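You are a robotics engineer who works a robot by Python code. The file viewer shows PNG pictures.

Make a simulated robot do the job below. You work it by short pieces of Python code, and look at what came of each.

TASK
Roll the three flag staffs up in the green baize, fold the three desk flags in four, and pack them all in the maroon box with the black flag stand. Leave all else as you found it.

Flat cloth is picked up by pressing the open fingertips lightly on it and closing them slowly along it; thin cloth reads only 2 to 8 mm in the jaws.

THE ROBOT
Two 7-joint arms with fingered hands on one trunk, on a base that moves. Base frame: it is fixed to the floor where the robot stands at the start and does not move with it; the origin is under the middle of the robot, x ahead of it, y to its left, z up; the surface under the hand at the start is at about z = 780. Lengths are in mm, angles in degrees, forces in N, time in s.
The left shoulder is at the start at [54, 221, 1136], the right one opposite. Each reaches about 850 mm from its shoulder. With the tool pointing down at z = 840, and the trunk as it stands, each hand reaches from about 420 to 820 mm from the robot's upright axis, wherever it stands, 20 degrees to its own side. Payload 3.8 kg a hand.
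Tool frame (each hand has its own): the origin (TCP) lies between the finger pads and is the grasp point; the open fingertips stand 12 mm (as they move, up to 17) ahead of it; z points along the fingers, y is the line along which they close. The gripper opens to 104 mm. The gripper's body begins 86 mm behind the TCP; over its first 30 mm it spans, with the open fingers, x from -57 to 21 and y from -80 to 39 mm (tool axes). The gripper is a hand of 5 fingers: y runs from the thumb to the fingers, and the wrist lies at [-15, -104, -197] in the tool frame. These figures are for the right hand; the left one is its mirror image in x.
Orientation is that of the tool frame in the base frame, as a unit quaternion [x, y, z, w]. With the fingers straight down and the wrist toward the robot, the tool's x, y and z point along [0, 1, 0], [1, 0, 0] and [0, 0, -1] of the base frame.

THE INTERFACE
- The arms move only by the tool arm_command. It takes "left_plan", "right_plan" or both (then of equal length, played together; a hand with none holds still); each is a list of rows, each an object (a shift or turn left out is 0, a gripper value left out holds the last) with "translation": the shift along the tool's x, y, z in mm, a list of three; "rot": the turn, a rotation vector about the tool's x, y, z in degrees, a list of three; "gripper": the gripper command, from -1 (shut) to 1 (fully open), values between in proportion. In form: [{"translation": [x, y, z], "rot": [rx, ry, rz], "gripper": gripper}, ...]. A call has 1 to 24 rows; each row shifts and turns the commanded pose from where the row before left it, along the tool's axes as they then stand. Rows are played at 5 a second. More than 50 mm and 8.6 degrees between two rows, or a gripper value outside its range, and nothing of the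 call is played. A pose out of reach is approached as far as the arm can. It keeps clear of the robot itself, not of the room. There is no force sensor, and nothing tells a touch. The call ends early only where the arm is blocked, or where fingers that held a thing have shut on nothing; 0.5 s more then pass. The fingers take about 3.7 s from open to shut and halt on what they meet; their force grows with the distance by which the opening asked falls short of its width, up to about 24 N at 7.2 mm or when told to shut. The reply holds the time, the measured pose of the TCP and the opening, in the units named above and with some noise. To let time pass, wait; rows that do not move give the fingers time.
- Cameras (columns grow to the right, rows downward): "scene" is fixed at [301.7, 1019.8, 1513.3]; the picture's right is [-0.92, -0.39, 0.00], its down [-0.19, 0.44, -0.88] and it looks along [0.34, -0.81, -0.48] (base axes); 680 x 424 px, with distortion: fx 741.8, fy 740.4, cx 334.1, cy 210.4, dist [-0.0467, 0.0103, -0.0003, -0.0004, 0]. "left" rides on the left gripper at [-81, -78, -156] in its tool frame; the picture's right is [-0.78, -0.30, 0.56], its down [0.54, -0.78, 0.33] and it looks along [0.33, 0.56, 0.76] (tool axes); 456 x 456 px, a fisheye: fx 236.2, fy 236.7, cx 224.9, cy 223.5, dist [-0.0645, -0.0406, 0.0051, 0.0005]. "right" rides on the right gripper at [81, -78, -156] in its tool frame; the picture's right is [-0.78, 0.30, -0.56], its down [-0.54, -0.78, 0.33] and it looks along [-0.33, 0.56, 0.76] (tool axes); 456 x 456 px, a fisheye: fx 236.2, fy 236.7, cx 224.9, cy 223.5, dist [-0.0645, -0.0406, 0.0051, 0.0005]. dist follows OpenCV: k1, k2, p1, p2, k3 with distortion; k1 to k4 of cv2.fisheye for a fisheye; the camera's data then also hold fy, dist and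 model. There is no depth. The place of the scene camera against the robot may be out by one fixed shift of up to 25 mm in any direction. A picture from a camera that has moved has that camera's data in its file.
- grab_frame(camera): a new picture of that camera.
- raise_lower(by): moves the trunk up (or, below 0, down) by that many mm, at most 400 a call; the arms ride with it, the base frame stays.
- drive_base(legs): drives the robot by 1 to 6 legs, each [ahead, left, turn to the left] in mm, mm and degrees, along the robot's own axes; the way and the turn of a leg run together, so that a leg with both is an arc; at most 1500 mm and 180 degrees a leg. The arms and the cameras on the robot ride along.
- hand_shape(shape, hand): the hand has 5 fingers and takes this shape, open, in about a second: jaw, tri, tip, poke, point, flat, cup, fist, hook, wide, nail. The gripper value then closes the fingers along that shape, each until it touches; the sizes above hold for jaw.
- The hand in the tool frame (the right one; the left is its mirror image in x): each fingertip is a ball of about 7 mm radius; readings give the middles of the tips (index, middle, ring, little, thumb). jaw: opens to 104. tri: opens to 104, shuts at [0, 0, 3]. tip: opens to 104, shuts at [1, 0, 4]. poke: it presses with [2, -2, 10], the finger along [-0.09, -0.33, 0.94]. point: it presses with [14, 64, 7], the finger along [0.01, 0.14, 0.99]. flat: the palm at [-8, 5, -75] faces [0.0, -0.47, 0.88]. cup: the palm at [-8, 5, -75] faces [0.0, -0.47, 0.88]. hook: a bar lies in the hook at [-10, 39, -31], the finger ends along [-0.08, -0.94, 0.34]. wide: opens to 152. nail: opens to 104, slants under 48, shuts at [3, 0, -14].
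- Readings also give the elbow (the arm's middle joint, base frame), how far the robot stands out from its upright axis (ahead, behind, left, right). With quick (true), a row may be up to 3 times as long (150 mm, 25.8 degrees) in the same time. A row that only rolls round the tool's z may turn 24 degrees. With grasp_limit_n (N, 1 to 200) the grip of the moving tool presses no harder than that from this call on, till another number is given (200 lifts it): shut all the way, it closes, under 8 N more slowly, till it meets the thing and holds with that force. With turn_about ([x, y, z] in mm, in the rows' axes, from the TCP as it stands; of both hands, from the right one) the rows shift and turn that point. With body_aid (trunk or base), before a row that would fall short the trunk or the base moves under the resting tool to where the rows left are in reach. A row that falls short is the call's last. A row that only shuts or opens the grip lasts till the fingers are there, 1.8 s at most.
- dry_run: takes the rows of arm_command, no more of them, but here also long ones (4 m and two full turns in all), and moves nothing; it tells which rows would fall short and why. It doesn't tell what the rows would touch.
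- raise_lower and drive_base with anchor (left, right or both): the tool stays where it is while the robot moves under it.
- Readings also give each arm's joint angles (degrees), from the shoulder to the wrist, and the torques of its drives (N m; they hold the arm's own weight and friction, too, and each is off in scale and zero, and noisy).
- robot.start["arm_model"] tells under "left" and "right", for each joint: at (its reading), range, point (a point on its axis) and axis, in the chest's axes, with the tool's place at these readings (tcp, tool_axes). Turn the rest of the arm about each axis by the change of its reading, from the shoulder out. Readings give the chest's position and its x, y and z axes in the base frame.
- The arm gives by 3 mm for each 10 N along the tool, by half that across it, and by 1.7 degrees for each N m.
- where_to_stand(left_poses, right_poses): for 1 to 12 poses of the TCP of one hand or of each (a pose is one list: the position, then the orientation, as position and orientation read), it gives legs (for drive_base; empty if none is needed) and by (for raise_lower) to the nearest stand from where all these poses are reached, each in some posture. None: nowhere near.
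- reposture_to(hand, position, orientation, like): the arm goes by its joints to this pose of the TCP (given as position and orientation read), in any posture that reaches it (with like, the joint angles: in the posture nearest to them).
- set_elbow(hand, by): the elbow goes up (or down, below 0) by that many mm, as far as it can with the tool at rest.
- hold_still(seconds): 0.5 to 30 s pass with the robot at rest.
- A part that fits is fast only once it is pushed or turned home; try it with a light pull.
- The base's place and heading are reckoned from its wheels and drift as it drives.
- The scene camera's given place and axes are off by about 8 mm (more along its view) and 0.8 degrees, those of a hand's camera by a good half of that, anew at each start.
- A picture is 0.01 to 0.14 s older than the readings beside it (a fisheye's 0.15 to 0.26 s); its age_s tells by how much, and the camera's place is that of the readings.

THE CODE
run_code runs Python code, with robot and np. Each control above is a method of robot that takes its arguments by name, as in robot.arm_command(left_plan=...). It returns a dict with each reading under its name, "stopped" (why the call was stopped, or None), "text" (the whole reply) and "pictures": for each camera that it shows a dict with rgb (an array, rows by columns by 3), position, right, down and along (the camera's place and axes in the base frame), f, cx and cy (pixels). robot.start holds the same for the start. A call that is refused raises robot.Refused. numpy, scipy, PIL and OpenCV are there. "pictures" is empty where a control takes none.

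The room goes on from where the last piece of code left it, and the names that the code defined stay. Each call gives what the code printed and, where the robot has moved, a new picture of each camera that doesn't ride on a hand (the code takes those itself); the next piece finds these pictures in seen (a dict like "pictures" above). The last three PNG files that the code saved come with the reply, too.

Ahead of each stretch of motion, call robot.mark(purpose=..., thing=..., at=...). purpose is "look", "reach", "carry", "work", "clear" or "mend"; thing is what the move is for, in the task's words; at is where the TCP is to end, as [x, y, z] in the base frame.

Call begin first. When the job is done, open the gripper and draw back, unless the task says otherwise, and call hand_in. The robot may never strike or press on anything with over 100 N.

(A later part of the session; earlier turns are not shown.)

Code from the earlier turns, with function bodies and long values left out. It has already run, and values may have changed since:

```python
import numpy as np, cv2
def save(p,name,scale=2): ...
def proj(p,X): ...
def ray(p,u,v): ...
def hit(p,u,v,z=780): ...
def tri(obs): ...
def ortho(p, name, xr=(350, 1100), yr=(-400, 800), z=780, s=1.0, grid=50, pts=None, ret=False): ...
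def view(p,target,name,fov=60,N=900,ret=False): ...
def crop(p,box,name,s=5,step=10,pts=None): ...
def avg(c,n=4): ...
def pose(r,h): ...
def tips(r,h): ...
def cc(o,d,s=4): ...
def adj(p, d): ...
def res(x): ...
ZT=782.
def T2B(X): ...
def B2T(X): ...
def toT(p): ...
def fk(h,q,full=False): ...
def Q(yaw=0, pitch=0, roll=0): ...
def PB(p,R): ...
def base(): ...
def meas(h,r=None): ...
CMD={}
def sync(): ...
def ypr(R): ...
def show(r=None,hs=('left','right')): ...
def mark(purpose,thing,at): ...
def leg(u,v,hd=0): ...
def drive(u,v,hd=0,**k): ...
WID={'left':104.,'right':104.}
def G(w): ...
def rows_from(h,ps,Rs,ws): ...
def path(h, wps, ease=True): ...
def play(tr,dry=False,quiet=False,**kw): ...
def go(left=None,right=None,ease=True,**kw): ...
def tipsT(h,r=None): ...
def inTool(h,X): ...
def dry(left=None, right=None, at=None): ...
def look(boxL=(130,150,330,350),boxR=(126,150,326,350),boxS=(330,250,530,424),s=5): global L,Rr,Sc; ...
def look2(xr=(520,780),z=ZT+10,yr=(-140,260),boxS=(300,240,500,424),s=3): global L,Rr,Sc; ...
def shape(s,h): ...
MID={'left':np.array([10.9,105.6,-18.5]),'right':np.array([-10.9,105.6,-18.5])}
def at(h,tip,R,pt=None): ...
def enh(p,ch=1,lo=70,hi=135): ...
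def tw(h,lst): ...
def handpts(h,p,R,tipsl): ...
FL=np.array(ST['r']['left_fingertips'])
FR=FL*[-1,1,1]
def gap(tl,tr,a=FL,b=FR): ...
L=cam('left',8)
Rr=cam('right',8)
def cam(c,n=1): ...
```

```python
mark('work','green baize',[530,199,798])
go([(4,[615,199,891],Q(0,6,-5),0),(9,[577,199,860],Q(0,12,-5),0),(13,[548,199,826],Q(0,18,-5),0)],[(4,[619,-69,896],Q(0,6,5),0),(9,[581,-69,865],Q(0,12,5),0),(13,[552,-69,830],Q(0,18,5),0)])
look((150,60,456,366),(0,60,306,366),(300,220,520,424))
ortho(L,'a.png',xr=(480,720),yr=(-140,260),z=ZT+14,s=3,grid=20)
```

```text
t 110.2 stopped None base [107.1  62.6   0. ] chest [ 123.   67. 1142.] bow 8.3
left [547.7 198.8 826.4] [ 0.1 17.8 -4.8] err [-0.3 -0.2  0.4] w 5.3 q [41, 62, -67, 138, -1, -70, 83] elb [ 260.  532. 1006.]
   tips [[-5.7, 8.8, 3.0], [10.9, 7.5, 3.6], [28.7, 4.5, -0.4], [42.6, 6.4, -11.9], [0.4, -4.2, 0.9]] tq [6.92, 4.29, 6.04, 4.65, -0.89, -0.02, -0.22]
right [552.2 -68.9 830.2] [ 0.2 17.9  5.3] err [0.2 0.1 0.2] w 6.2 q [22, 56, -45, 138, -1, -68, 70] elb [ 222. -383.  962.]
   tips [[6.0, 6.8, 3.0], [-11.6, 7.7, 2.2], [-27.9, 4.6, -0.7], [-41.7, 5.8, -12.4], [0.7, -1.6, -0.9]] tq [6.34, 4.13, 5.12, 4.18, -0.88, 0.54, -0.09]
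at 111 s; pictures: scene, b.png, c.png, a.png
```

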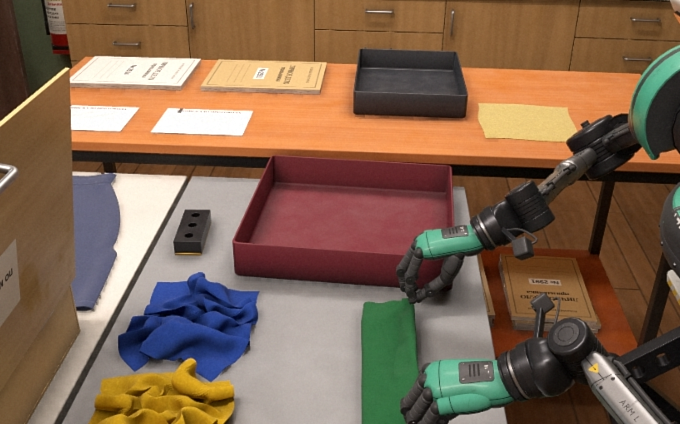

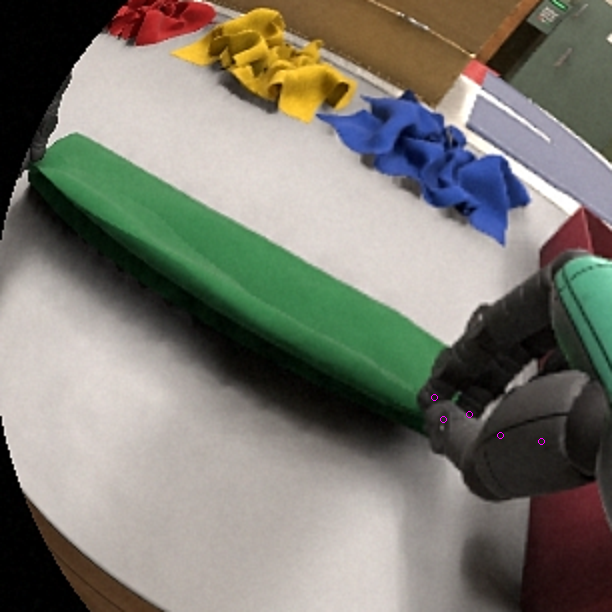

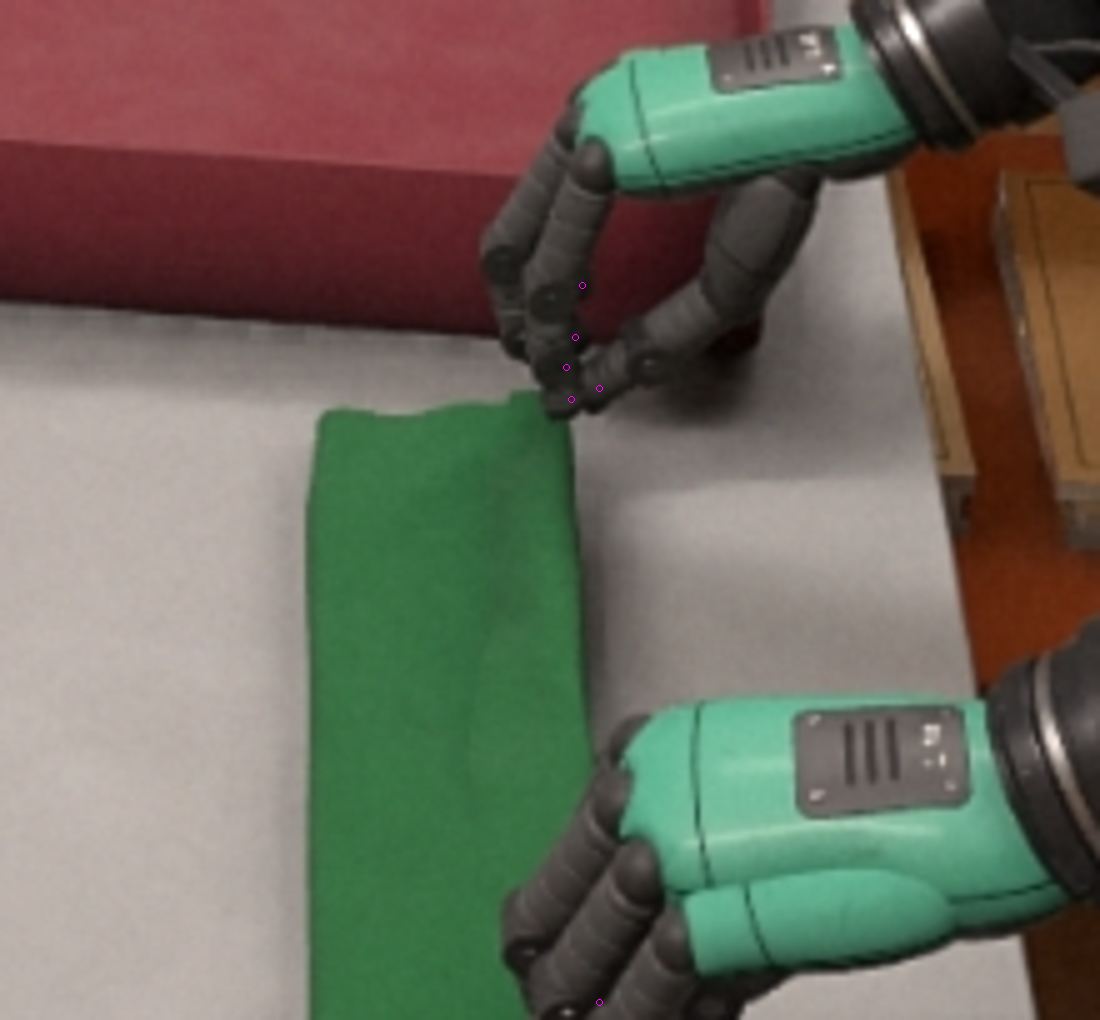

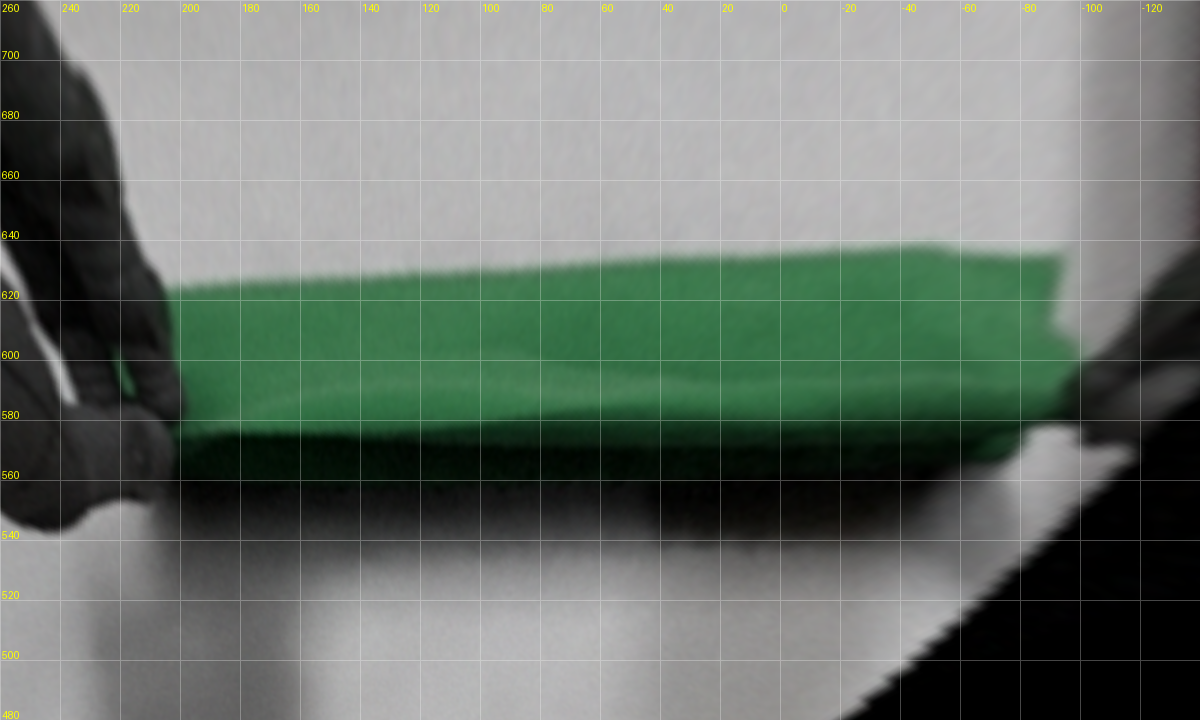

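```python
go([(5,[531,199,799],Q(0,20,-5),0)],[(5,[535,-69,802],Q(0,20,5),0)])
mark('clear','green baize',[530,170,858])
WID['left']=WID['right']=12
go([(1,[529,199,799],None,16),(3,[520,200,801],None,22),(6,[516,200,820],Q(-2,15,-4),26),(11,[535,175,850],Q(-10,18,0),30)],[(1,[533,-69,802],None,16),(3,[524,-70,804],None,22),(6,[520,-70,823],Q(2,15,4),26),(11,[535,-45,850],Q(10,18,0),30)])
look((150,60,456,366),(0,60,306,366),(300,220,520,424))
ortho(L,'a.png',xr=(480,720),yr=(-140,260),z=ZT+5,s=3,grid=20)
```

```text
t 113.9 stopped None base [107.2  62.6   0. ] chest [ 123.   67. 1142.] bow 8.3
left [531.1 199.3 799.6] [ 0.3 20.1 -5.1] err [0.1 0.3 0.6] w 5.3 q [36, 62, -69, 137, -12, -68, 87] elb [245. 534. 997.]
   tips [[-5.7, 8.8, 3.0], [10.9, 7.5, 3.6], [28.7, 4.5, -0.4], [42.6, 6.4, -11.9], [0.4, -4.2, 0.9]] tq [6.27, 4.99, 5.42, 5.03, -0.89, -0.09, -0.24]
right [535.3 -69.1 801.6] [-0.1 20.   5. ] err [ 0.3 -0.1 -0.4] w 5.5 q [16, 56, -49, 137, -12, -65, 75] elb [ 205. -385.  960.]
   tips [[6.0, 6.8, 3.0], [-10.9, 7.3, 2.8], [-27.9, 4.6, -0.7], [-41.7, 5.8, -12.4], [-0.2, -1.4, -0.2]] tq [5.59, 4.31, 4.73, 4.62, -0.84, 0.37, -0.1]
t 116.6 stopped None base [107.1  62.6   0. ] chest [ 123.   67. 1142.] bow 8.3
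left [535.5 175.  849.7] [-10.1  18.   -0. ] err [ 0.5 -0.  -0.3] w 29.2 q [45, 61, -68, 141, 3, -71, 73] elb [ 271.  528. 1008.]
   tips [[-5.9, 22.1, 4.1], [10.8, 21.3, 4.1], [28.1, 22.1, -0.2], [42.6, 24.0, -12.8], [-0.3, -21.9, 2.5]] tq [7.64, 4.48, 6.25, 4.64, -0.83, 0.11, -0.21]
right [534.7 -45.6 850.2] [ 9.9 17.8  0.1] err [-0.3 -0.6  0.2] w 30.9 q [25, 55, -48, 142, 2, -71, 61] elb [ 233. -380.  963.]
   tips [[6.1, 20.7, 3.8], [-10.1, 22.0, 4.2], [-27.9, 22.0, 0.4], [-42.2, 23.2, -12.4], [0.6, -22.9, 2.4]] tq [6.11, 4.58, 5.35, 4.53, -0.83, 0.61, -0.05]
at 117 s; pictures: scene, b.png, c.png, a.png
```

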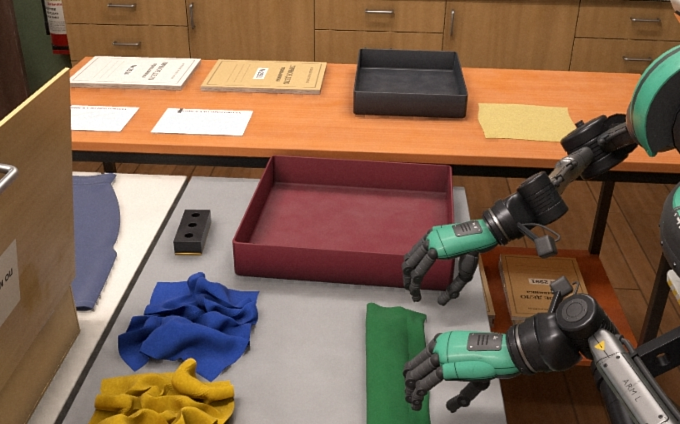

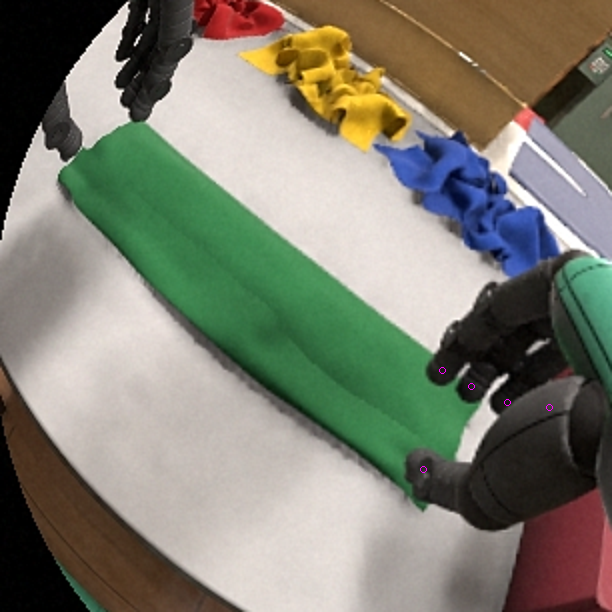

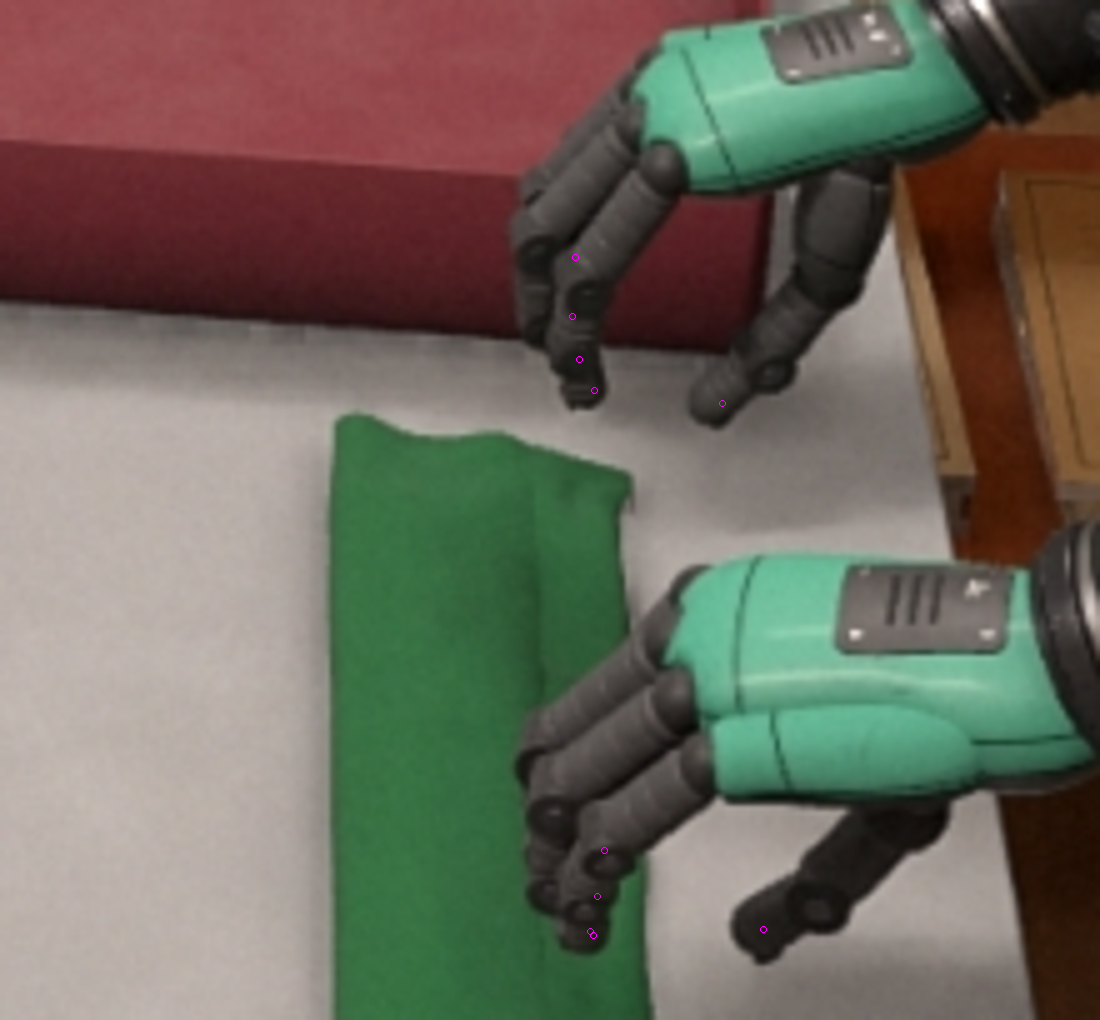

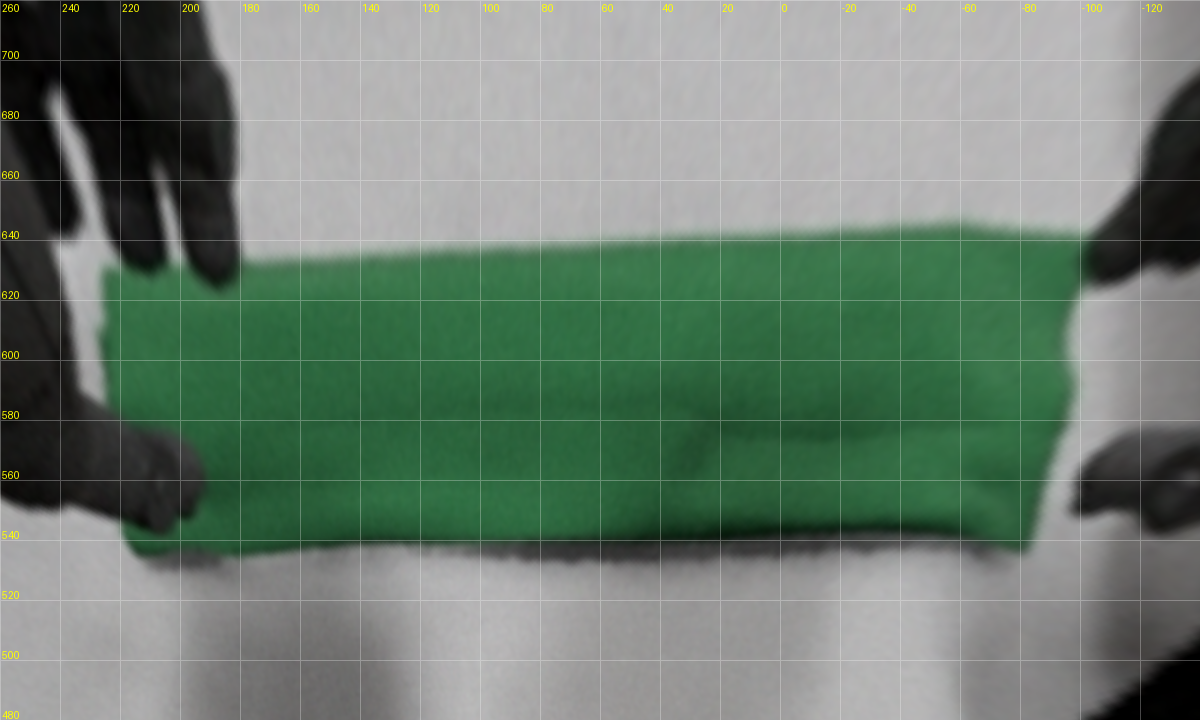

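```python
mark('reach','green baize',[520,150,745])
shape('flat','left');shape('flat','right');sync();WID['left']=WID['right']=104.
RL=Q(-12,23,0);RR=Q(12,23,0)
lw=tw('left',[(6,[620,141,835],RL),(10,[619,140,806],RL)]);rw=tw('right',[(6,[620,-5,837],RR),(10,[619,-4,808],RR)])
print(gap(path('left',lw),path('right',rw)))
go(lw+tw('left',[(22,[769,140,798],RL)]),rw+tw('right',[(22,[769,-4,800],RR)]),dry=True)
```

```text
[46. 38. 29. 20. 12.  7.  7.  6.  6.  5.]
every row is in reach
left fingertips at the last pose, as now bent (base frame): [[673.0, 360.0, 800.0], [680.0, 384.0, 796.0], [669.0, 404.0, 800.0], [642.0, 424.0, 803.0], [632.0, 327.0, 806.0]]
right fingertips at the last pose, as now bent (base frame): [[705.0, 260.0, 796.0], [726.0, 249.0, 798.0], [729.0, 224.0, 796.0], [719.0, 193.0, 801.0], [648.0, 266.0, 807.0]]
at 118 s; pictures: scene
```

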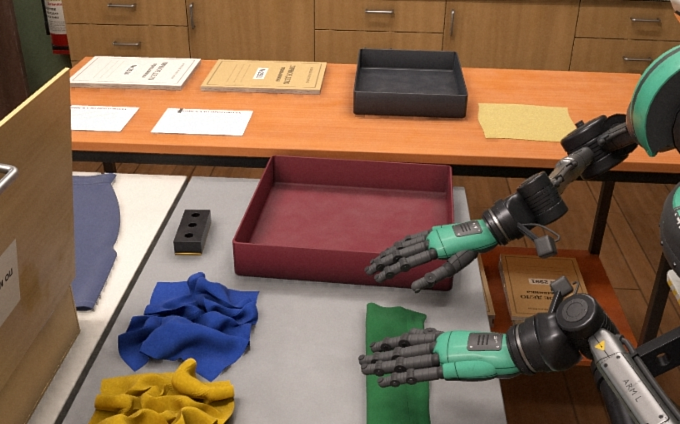

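```python
RL=Q(-24,24,-2);RR=Q(7,23,0)
lw=tw('left',[(6,[622,141,835],RL),(10,[621,140,806],RL)]);rw=tw('right',[(6,[620,-3,837],RR),(10,[619,-2,808],RR)])
print(gap(path('left',lw),path('right',rw)))
for h,R,F in (('left',RL,FL),('right',RR,FR)): print((R.apply(F-MID[h])).round(1), R.apply(np.array([15 if h=='left' else -15,-104,-197])-MID[h]).round(0))
go(lw+tw('left',[(22,[769,140,798],RL)]),rw+tw('right',[(22,[769,-4,800],RR)]),dry=True)
```

```text
[50. 48. 47. 45. 44. 43. 43. 42. 42. 41.]
[[-19.2 -16.    3.2]
 [  0.    0.    0. ]
 [  1.3  24.8   0.8]
 [-13.6  54.5   2.7]
 [-72.3 -22.    8. ]] [-237.  117.   78.]
[[-13.4  21.2   2.6]
 [  0.    0.    0. ]
 [ -6.3 -23.9   1.6]
 [-29.6 -47.7   4.7]
 [-62.   43.3   7.4]] [-260.  -36.   82.]
every row is in reach
left fingertips at the last pose, as now bent (base frame): [[668.0, 362.0, 800.0], [680.0, 384.0, 795.0], [673.0, 406.0, 798.0], [651.0, 431.0, 801.0], [620.0, 339.0, 806.0]]
right fingertips at the last pose, as now bent (base frame): [[706.0, 262.0, 795.0], [726.0, 249.0, 797.0], [727.0, 224.0, 796.0], [715.0, 194.0, 801.0], [650.0, 273.0, 806.0]]
at 118 s; pictures: scene
```

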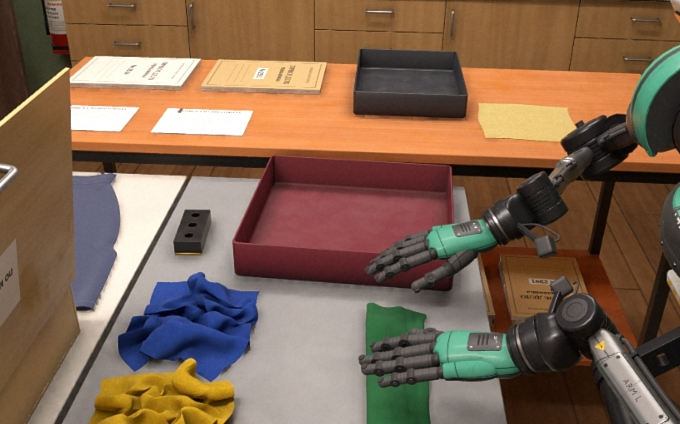

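```python
RL=Q(-21,24,-1);RR=Q(7,23.5,0)
lw=tw('left',[(6,[622,127,835],RL),(10,[621,126,801],RL)]);rw=tw('right',[(6,[620,-6,837],RR),(10,[620,-5,803],RR)])
print(gap(path('left',lw),path('right',rw)))
go(lw,rw)
print(tipsT('left').round(1),tipsT('right').round(1))
look((150,60,456,366),(0,60,306,366),(300,220,560,424))
```

```text
[47. 40. 33. 26. 20. 16. 16. 15. 15. 14.]
t 121.1 stopped None base [107.2  62.6   0. ] chest [ 123.   67. 1141.] bow 8.3
left [533.7 147.2 742. ] [-20.9  24.1  -1. ] err [-0.1 -0.3  0.7] w 95.9 q [34, 57, -75, 125, -23, -47, 81] elb [249. 516. 973.]
   tips [[-11.9, 96.5, -25.0], [10.7, 107.1, -19.8], [32.2, 98.1, -24.6], [55.1, 76.3, -35.8], [-40.6, 57.4, -47.2]] tq [6.72, 4.16, 4.95, 5.08, -0.53, 0.15, -0.26]
right [529.8  -5.1 744. ] [ 7.3 23.7 -0.2] err [-0.1 -0.1  0.1] w 95.9 q [17, 43, -60, 125, -29, -63, 73] elb [ 208. -333.  908.]
   tips [[11.5, 96.8, -26.6], [-10.8, 107.2, -20.7], [-33.3, 98.1, -24.0], [-55.8, 75.0, -36.4], [40.2, 56.5, -47.2]] tq [4.38, 2.83, 2.9, 5.36, -0.49, 0.31, -0.08]
[[602.3 108.7 804.4]
 [621.5 125.5 803.6]
 [619.9 149.2 804. ]
 [605.4 179.5 804.9]
 [550.2  98.3 809.2]] [[605.6  16.3 807.3]
 [620.2  -4.3 806.2]
 [613.4 -27.9 805.6]
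 [590.4 -53.5 807.7]
 [557.1  39.1 809.8]]
at 121 s; pictures: scene, a.png, b.png, c.png
```

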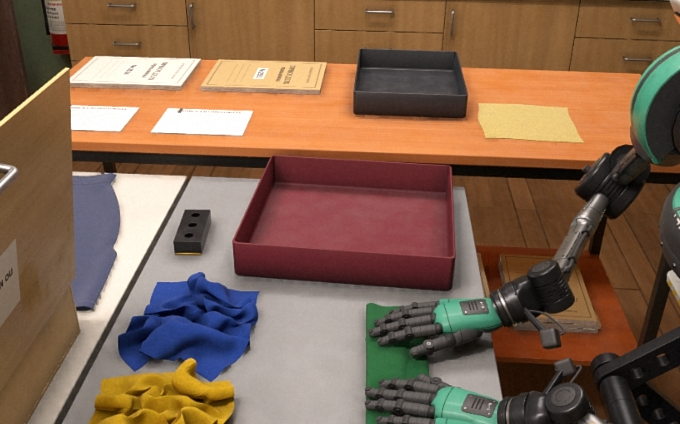

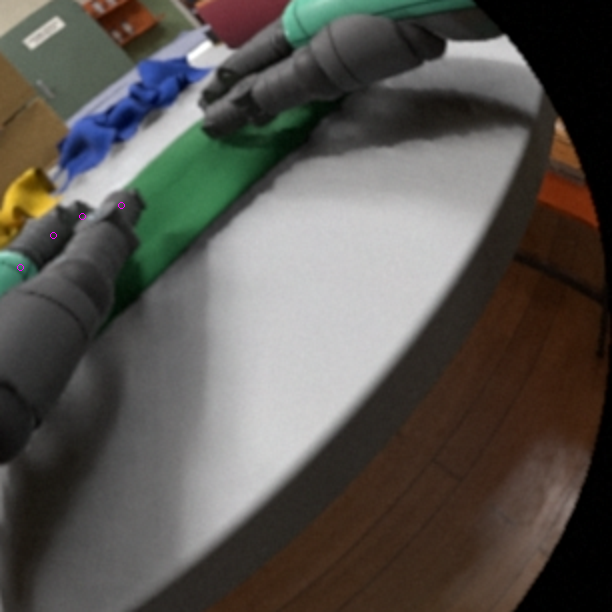

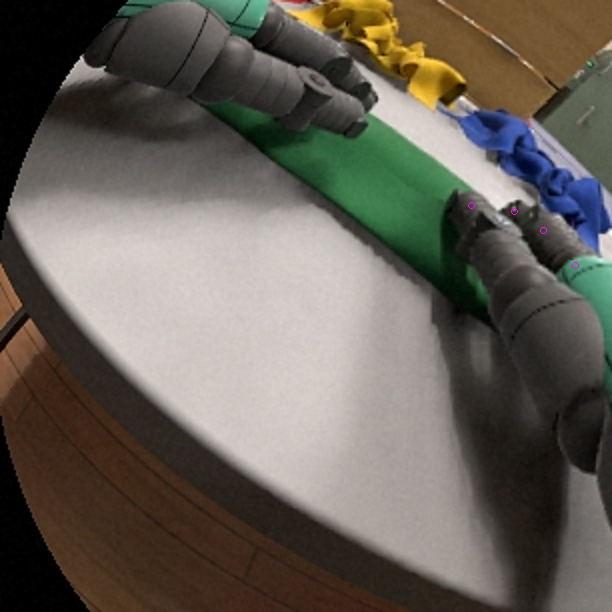

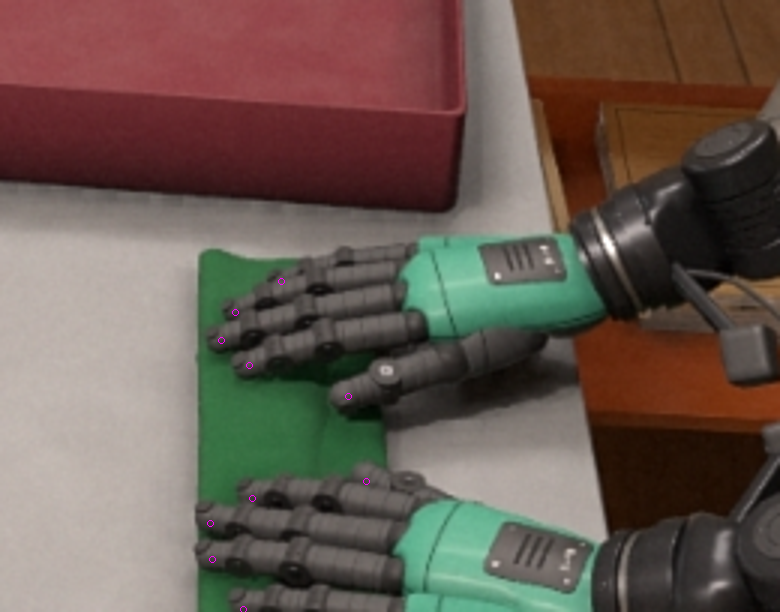

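```python
mark('work','green baize',at('left',[771,126,798],RL))
go(tw('left',[(1,[623,126,799.5],RL),(8,[686,126,799],RL)]),tw('right',[(1,[622,-5,801.5],RR),(8,[685,-5,801],RR)]))
print(tipsT('left').round(1),tipsT('right').round(1))
look((150,60,456,366),(0,60,306,366),(280,240,500,424))
```

```text
t 123.3 stopped None base [107.1  62.6   0. ] chest [ 123.   67. 1141.] bow 8.3
left [598.7 147.4 739.9] [-20.9  23.8  -0.9] err [-0.2 -0.   0.6] w 0.0 q [42, 52, -74, 115, -14, -42, 77] elb [281. 500. 970.]
   tips [[-11.1, 96.4, -24.6], [10.5, 105.8, -19.6], [32.2, 98.1, -24.6], [55.1, 75.0, -36.8], [-40.6, 57.4, -47.2]] tq [8.83, 3.71, 6.48, 5.32, -0.75, 0.1, -0.2]
right [595.1  -4.7 742.6] [ 7.3 23.7 -0.1] err [0.3 0.4 0.7] w 0.0 q [25, 38, -58, 116, -21, -58, 69] elb [ 244. -316.  905.]
   tips [[12.0, 95.7, -24.8], [-11.1, 104.8, -16.9], [-32.0, 97.6, -24.0], [-55.8, 75.0, -36.4], [40.8, 56.2, -47.3]] tq [6.95, 2.11, 4.53, 5.01, -0.83, 0.25, -0.1]
[[667.9 109.6 801.5]
 [685.6 125.8 800.4]
 [685.1 149.3 801.6]
 [669.1 180.2 803. ]
 [615.5  98.4 806.9]] [[670.6  17.1 803.7]
 [685.   -4.3 800.2]
 [678.3 -26.2 803.8]
 [655.8 -53.1 806.2]
 [622.2  40.  808.4]]
at 123 s; pictures: scene, a.png, b.png, c.png
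```

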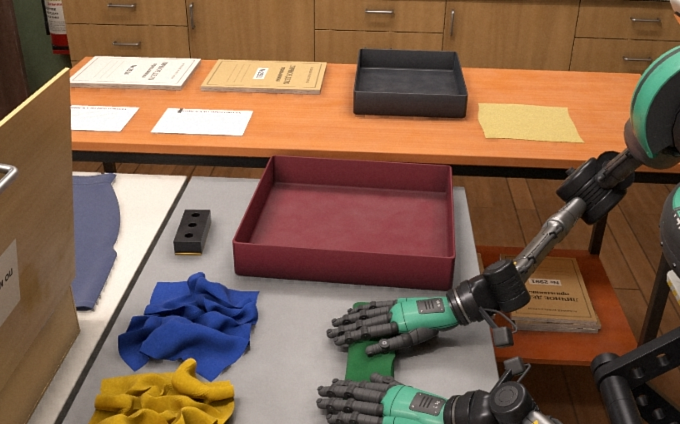

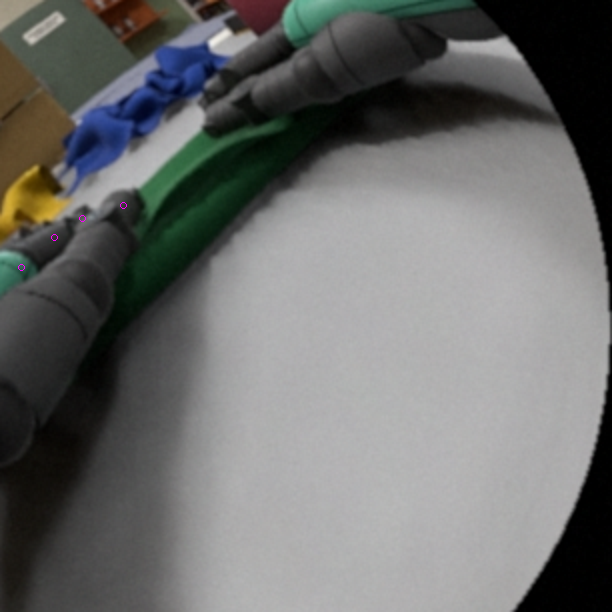

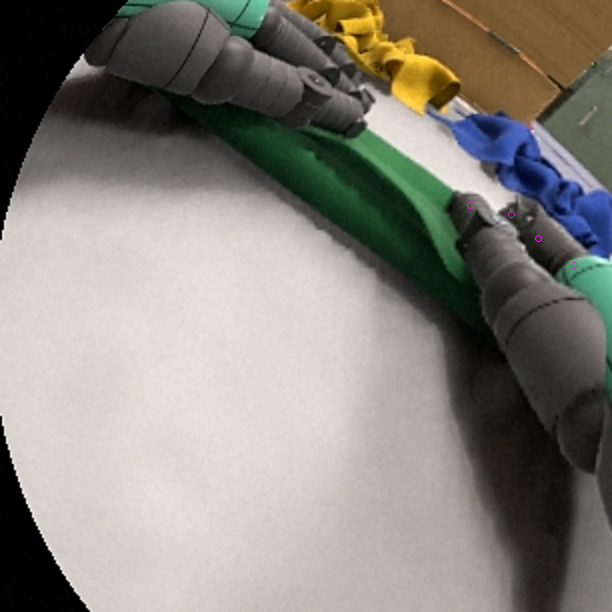

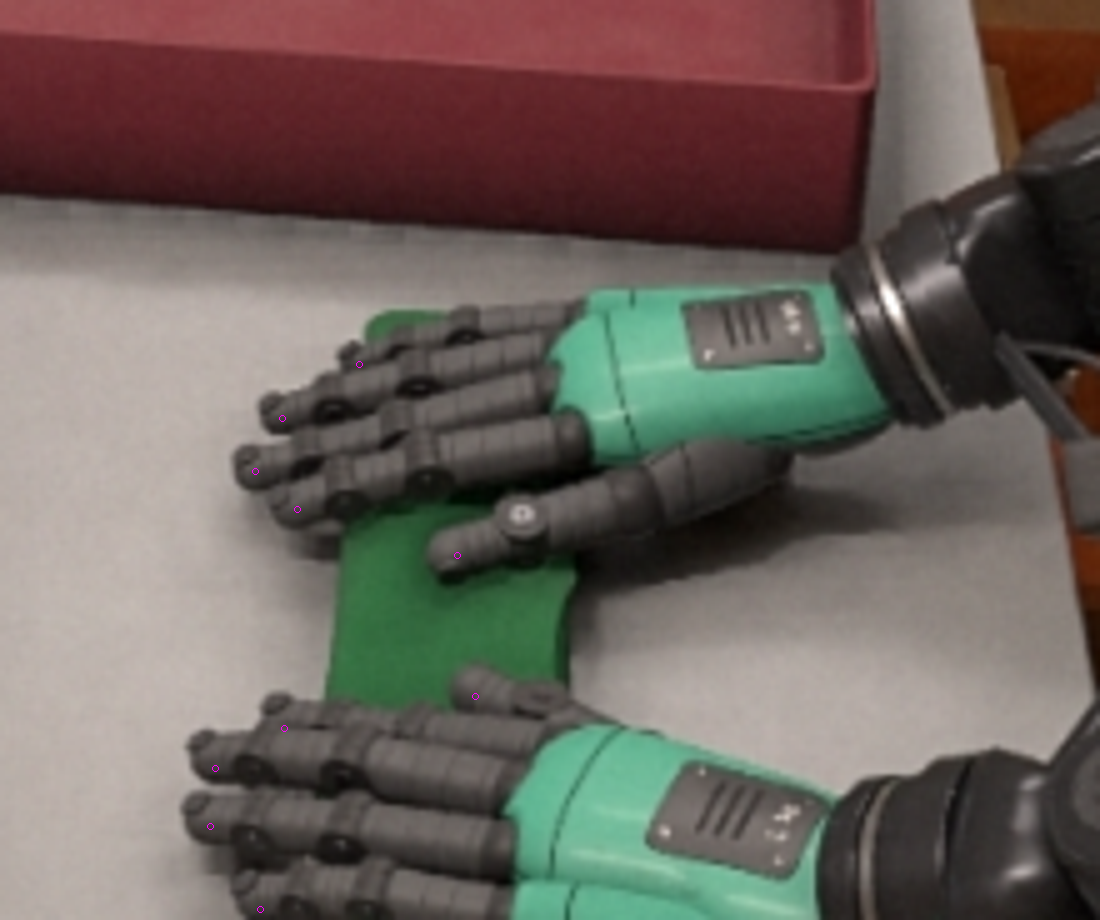

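```python
go(tw('left',[(9,[771,126,797.5],RL)]),tw('right',[(9,[771,-5,799.5],RR)]))
print(tipsT('left').round(1),tipsT('right').round(1))
look((150,60,456,366),(0,60,306,366),(250,240,470,424))
```

```text
t 125.7 stopped None base [107.2  62.6   0. ] chest [ 123.   67. 1142.] bow 8.4
left [683.9 147.3 738.1] [-20.9  23.8  -0.9] err [-0.  -0.1  0.3] w 0.0 q [51, 44, -75, 98, -4, -34, 71] elb [324. 470. 971.]
   tips [[-12.1, 96.2, -23.7], [10.5, 105.8, -19.6], [32.2, 98.1, -24.6], [55.1, 75.0, -36.8], [-38.7, 56.9, -46.2]] tq [11.22, 3.08, 7.51, 4.56, -0.66, 0.21, -0.13]
right [681.   -4.4 741.2] [ 7.3 23.6 -0.2] err [0.1 0.7 0.8] w 0.0 q [35, 32, -56, 100, -13, -51, 64] elb [ 292. -287.  908.]
   tips [[12.0, 95.7, -24.8], [-10.9, 103.2, -16.3], [-32.0, 97.6, -24.0], [-55.8, 75.0, -36.4], [39.1, 57.3, -46.5]] tq [10.04, 1.33, 5.34, 5.03, -0.79, 0.49, -0.06]
[[752.9 108.5 798.8]
 [770.8 125.7 798.6]
 [770.2 149.3 799.8]
 [754.3 180.1 801.2]
 [701.3 100.1 803.9]] [[756.6  17.5 802.2]
 [769.7  -3.9 797.5]
 [764.2 -25.9 802.3]
 [741.7 -52.7 804.7]
 [709.6  38.9 806.6]]
at 126 s; pictures: scene, a.png, b.png, c.png
```

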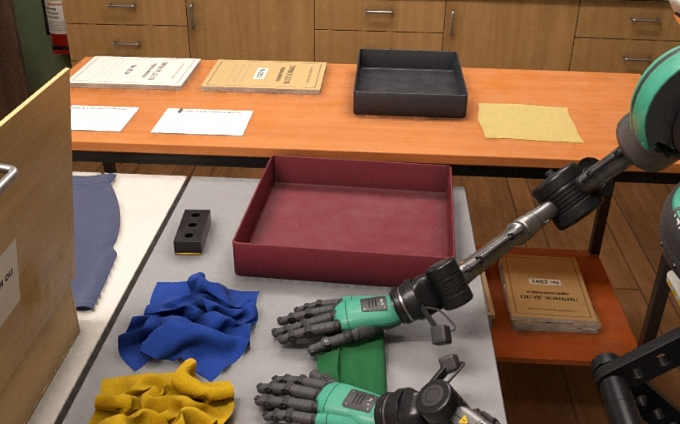

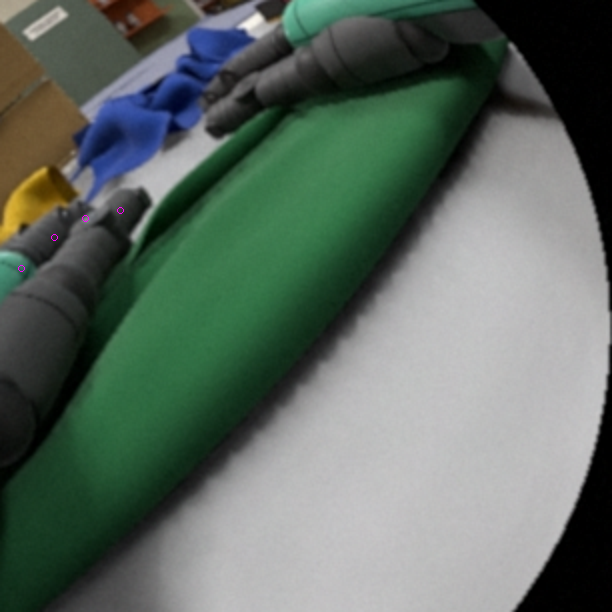

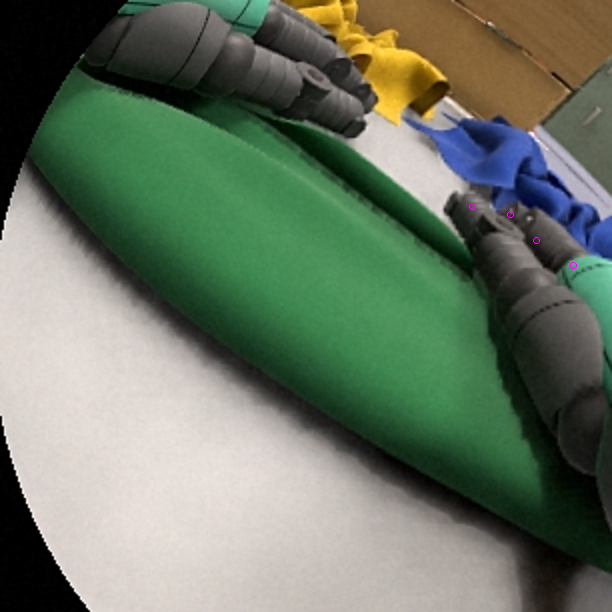

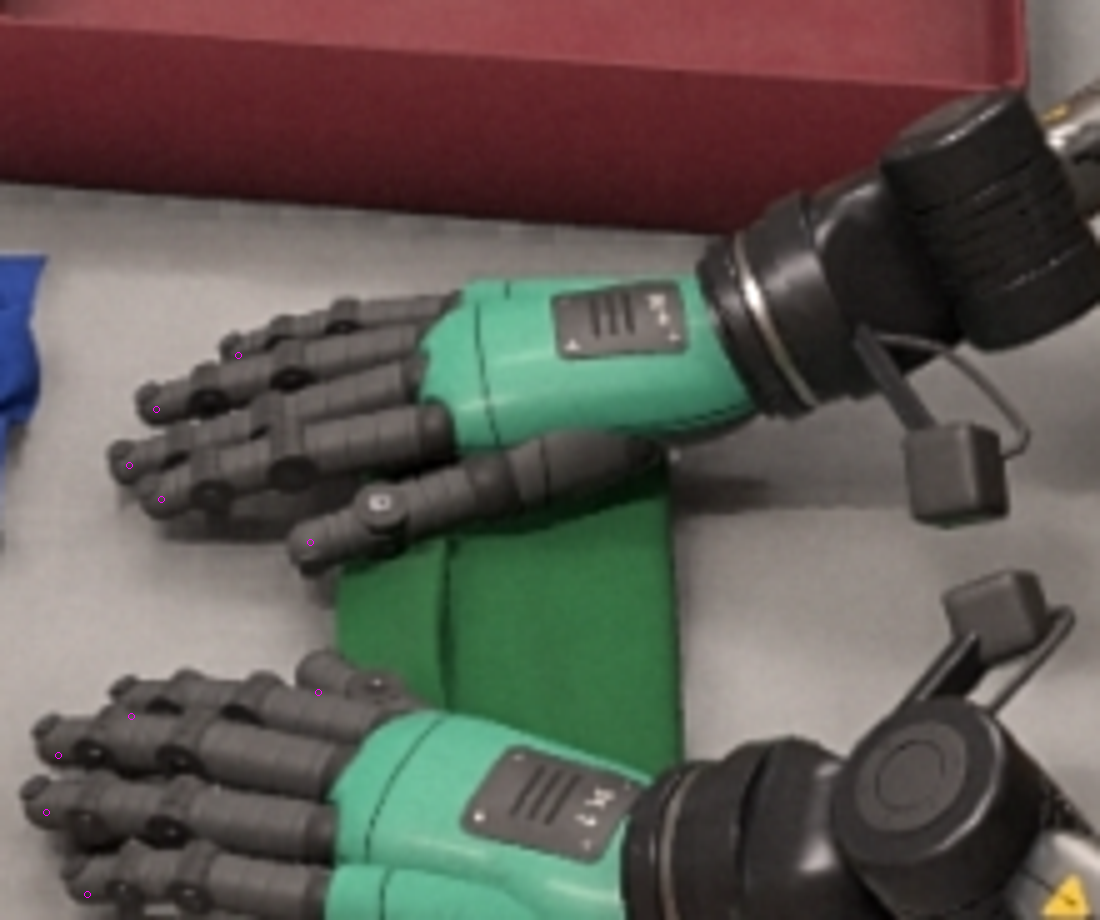

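```python
show()
```

```text
t 125.7 stopped None base [107.2  62.6   0. ] chest [ 123.   67. 1142.] bow 8.4
left [683.9 147.3 738.1] [-20.9  23.8  -0.9] err [-0.  -0.1  0.3] w 0.0 q [51, 44, -75, 98, -4, -34, 71] elb [324. 470. 971.]
   tips [[-12.1, 96.2, -23.7], [10.5, 105.8, -19.6], [32.2, 98.1, -24.6], [55.1, 75.0, -36.8], [-38.7, 56.9, -46.2]] tq [11.22, 3.08, 7.51, 4.56, -0.66, 0.21, -0.13]
right [681.   -4.4 741.2] [ 7.3 23.6 -0.2] err [0.1 0.7 0.8] w 0.0 q [35, 32, -56, 100, -13, -51, 64] elb [ 292. -287.  908.]
   tips [[12.0, 95.7, -24.8], [-10.9, 103.2, -16.3], [-32.0, 97.6, -24.0], [-55.8, 75.0, -36.4], [39.1, 57.3, -46.5]] tq [10.04, 1.33, 5.34, 5.03, -0.79, 0.49, -0.06]
at 126 s; pictures: none, as the robot has not moved
```

```python
look(boxL=(0,0,456,456),boxR=(0,0,456,456),boxS=(300,240,500,424))
```

```text
at 126 s; pictures: a.png, b.png, c.png
```

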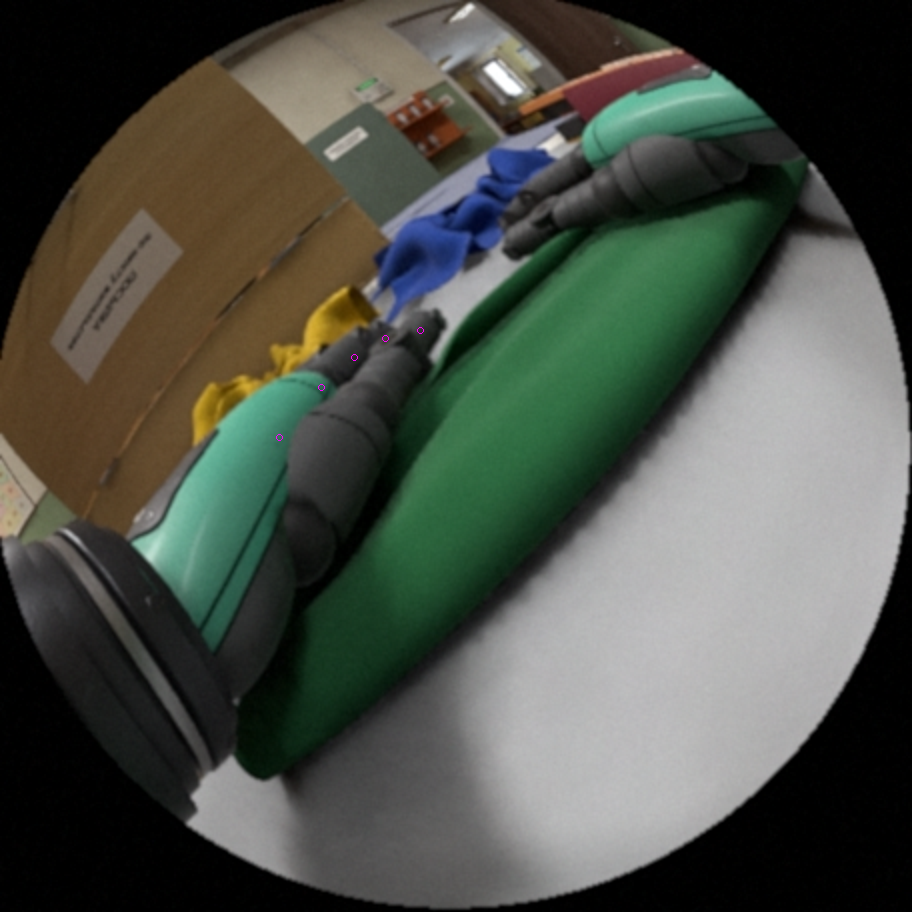

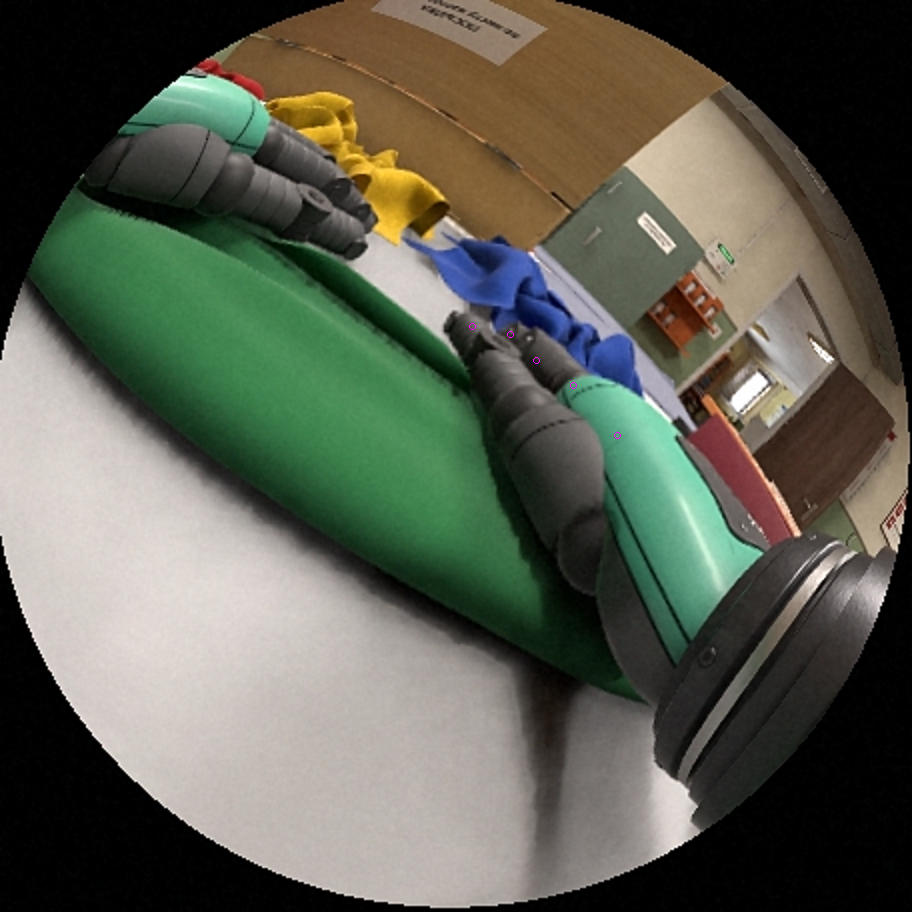

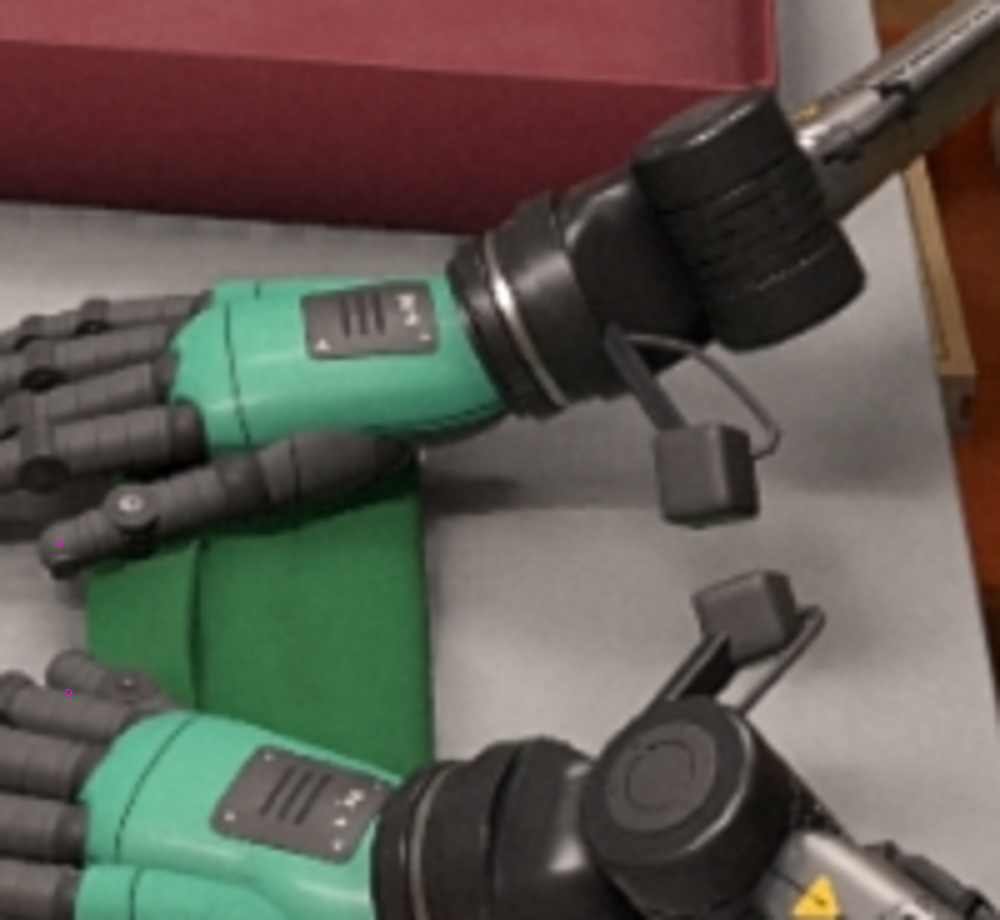

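```python
mark('mend','green baize',(640,215,875))
pl,Rl=CMD['left'];pr,Rr_=CMD['right']
go(left=[(2,pl+[0,0,30],None,None),(8,(640,215,875),Q(0,8,-3),None)],right=[(2,pr+[0,0,30],None,None),(8,(640,-80,875),Q(0,6,4),None)])
shape('jaw','left');shape('jaw','right');sync();WID['left']=WID['right']=104.
show()
look(boxL=(0,0,456,456),boxR=(0,0,456,456),boxS=(300,240,500,424))
```

```text
t 128.2 stopped None base [107.1  62.6   0. ] chest [ 123.   67. 1142.] bow 8.3
left [640.  214.6 875.5] [-0.2  8.1 -3.1] err [-0.  -0.4  0.5] w 0.0 q [66, 56, -69, 121, 32, -70, 68] elb [ 326.  515. 1045.]
   tips [[-12.1, 96.2, -23.7], [10.5, 105.8, -19.6], [32.2, 98.1, -24.6], [55.1, 75.0, -36.8], [-41.4, 56.9, -46.9]] tq [11.85, 2.43, 7.94, 2.36, -0.77, 0.25, -0.26]
right [640.1 -79.6 874.8] [0.4 6.2 3.7] err [ 0.1  0.4 -0.2] w 0.0 q [45, 45, -43, 120, 28, -78, 52] elb [ 307. -348.  970.]
   tips [[12.0, 95.7, -24.8], [-10.9, 103.2, -16.3], [-32.0, 97.6, -24.0], [-55.8, 75.0, -36.4], [39.1, 57.3, -46.5]] tq [11.76, 2.88, 6.62, 2.95, -0.64, 0.57, -0.14]
t 130.1 stopped None base [107.1  62.6   0. ] chest [ 123.   67. 1142.] bow 8.3
left [640.  214.6 875.1] [-0.2  8.1 -3.1] err [0. 0. 0.] w 95.4 q [66, 56, -69, 121, 32, -70, 68] elb [ 326.  515. 1045.]
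   tips [[-5.2, 58.5, 3.5], [11.0, 58.5, 4.7], [28.1, 59.2, -0.1], [43.3, 54.2, -17.1], [-0.5, -59.1, 1.6]] tq [11.28, 2.67, 7.97, 2.66, -0.75, 0.33, -0.21]
right [640.2 -79.6 875.5] [0.4 6.2 3.7] err [0. 0. 0.] w 98.2 q [45, 45, -43, 120, 28, -79, 52] elb [ 308. -348.  970.]
   tips [[6.2, 59.8, 2.5], [-10.8, 61.7, 4.2], [-27.8, 67.4, -1.5], [-43.9, 59.0, -20.0], [9.8, -53.6, 3.7]] tq [11.12, 3.75, 6.85, 3.22, -0.53, 0.57, -0.12]
at 131 s; pictures: scene, a.png, b.png, c.png
```

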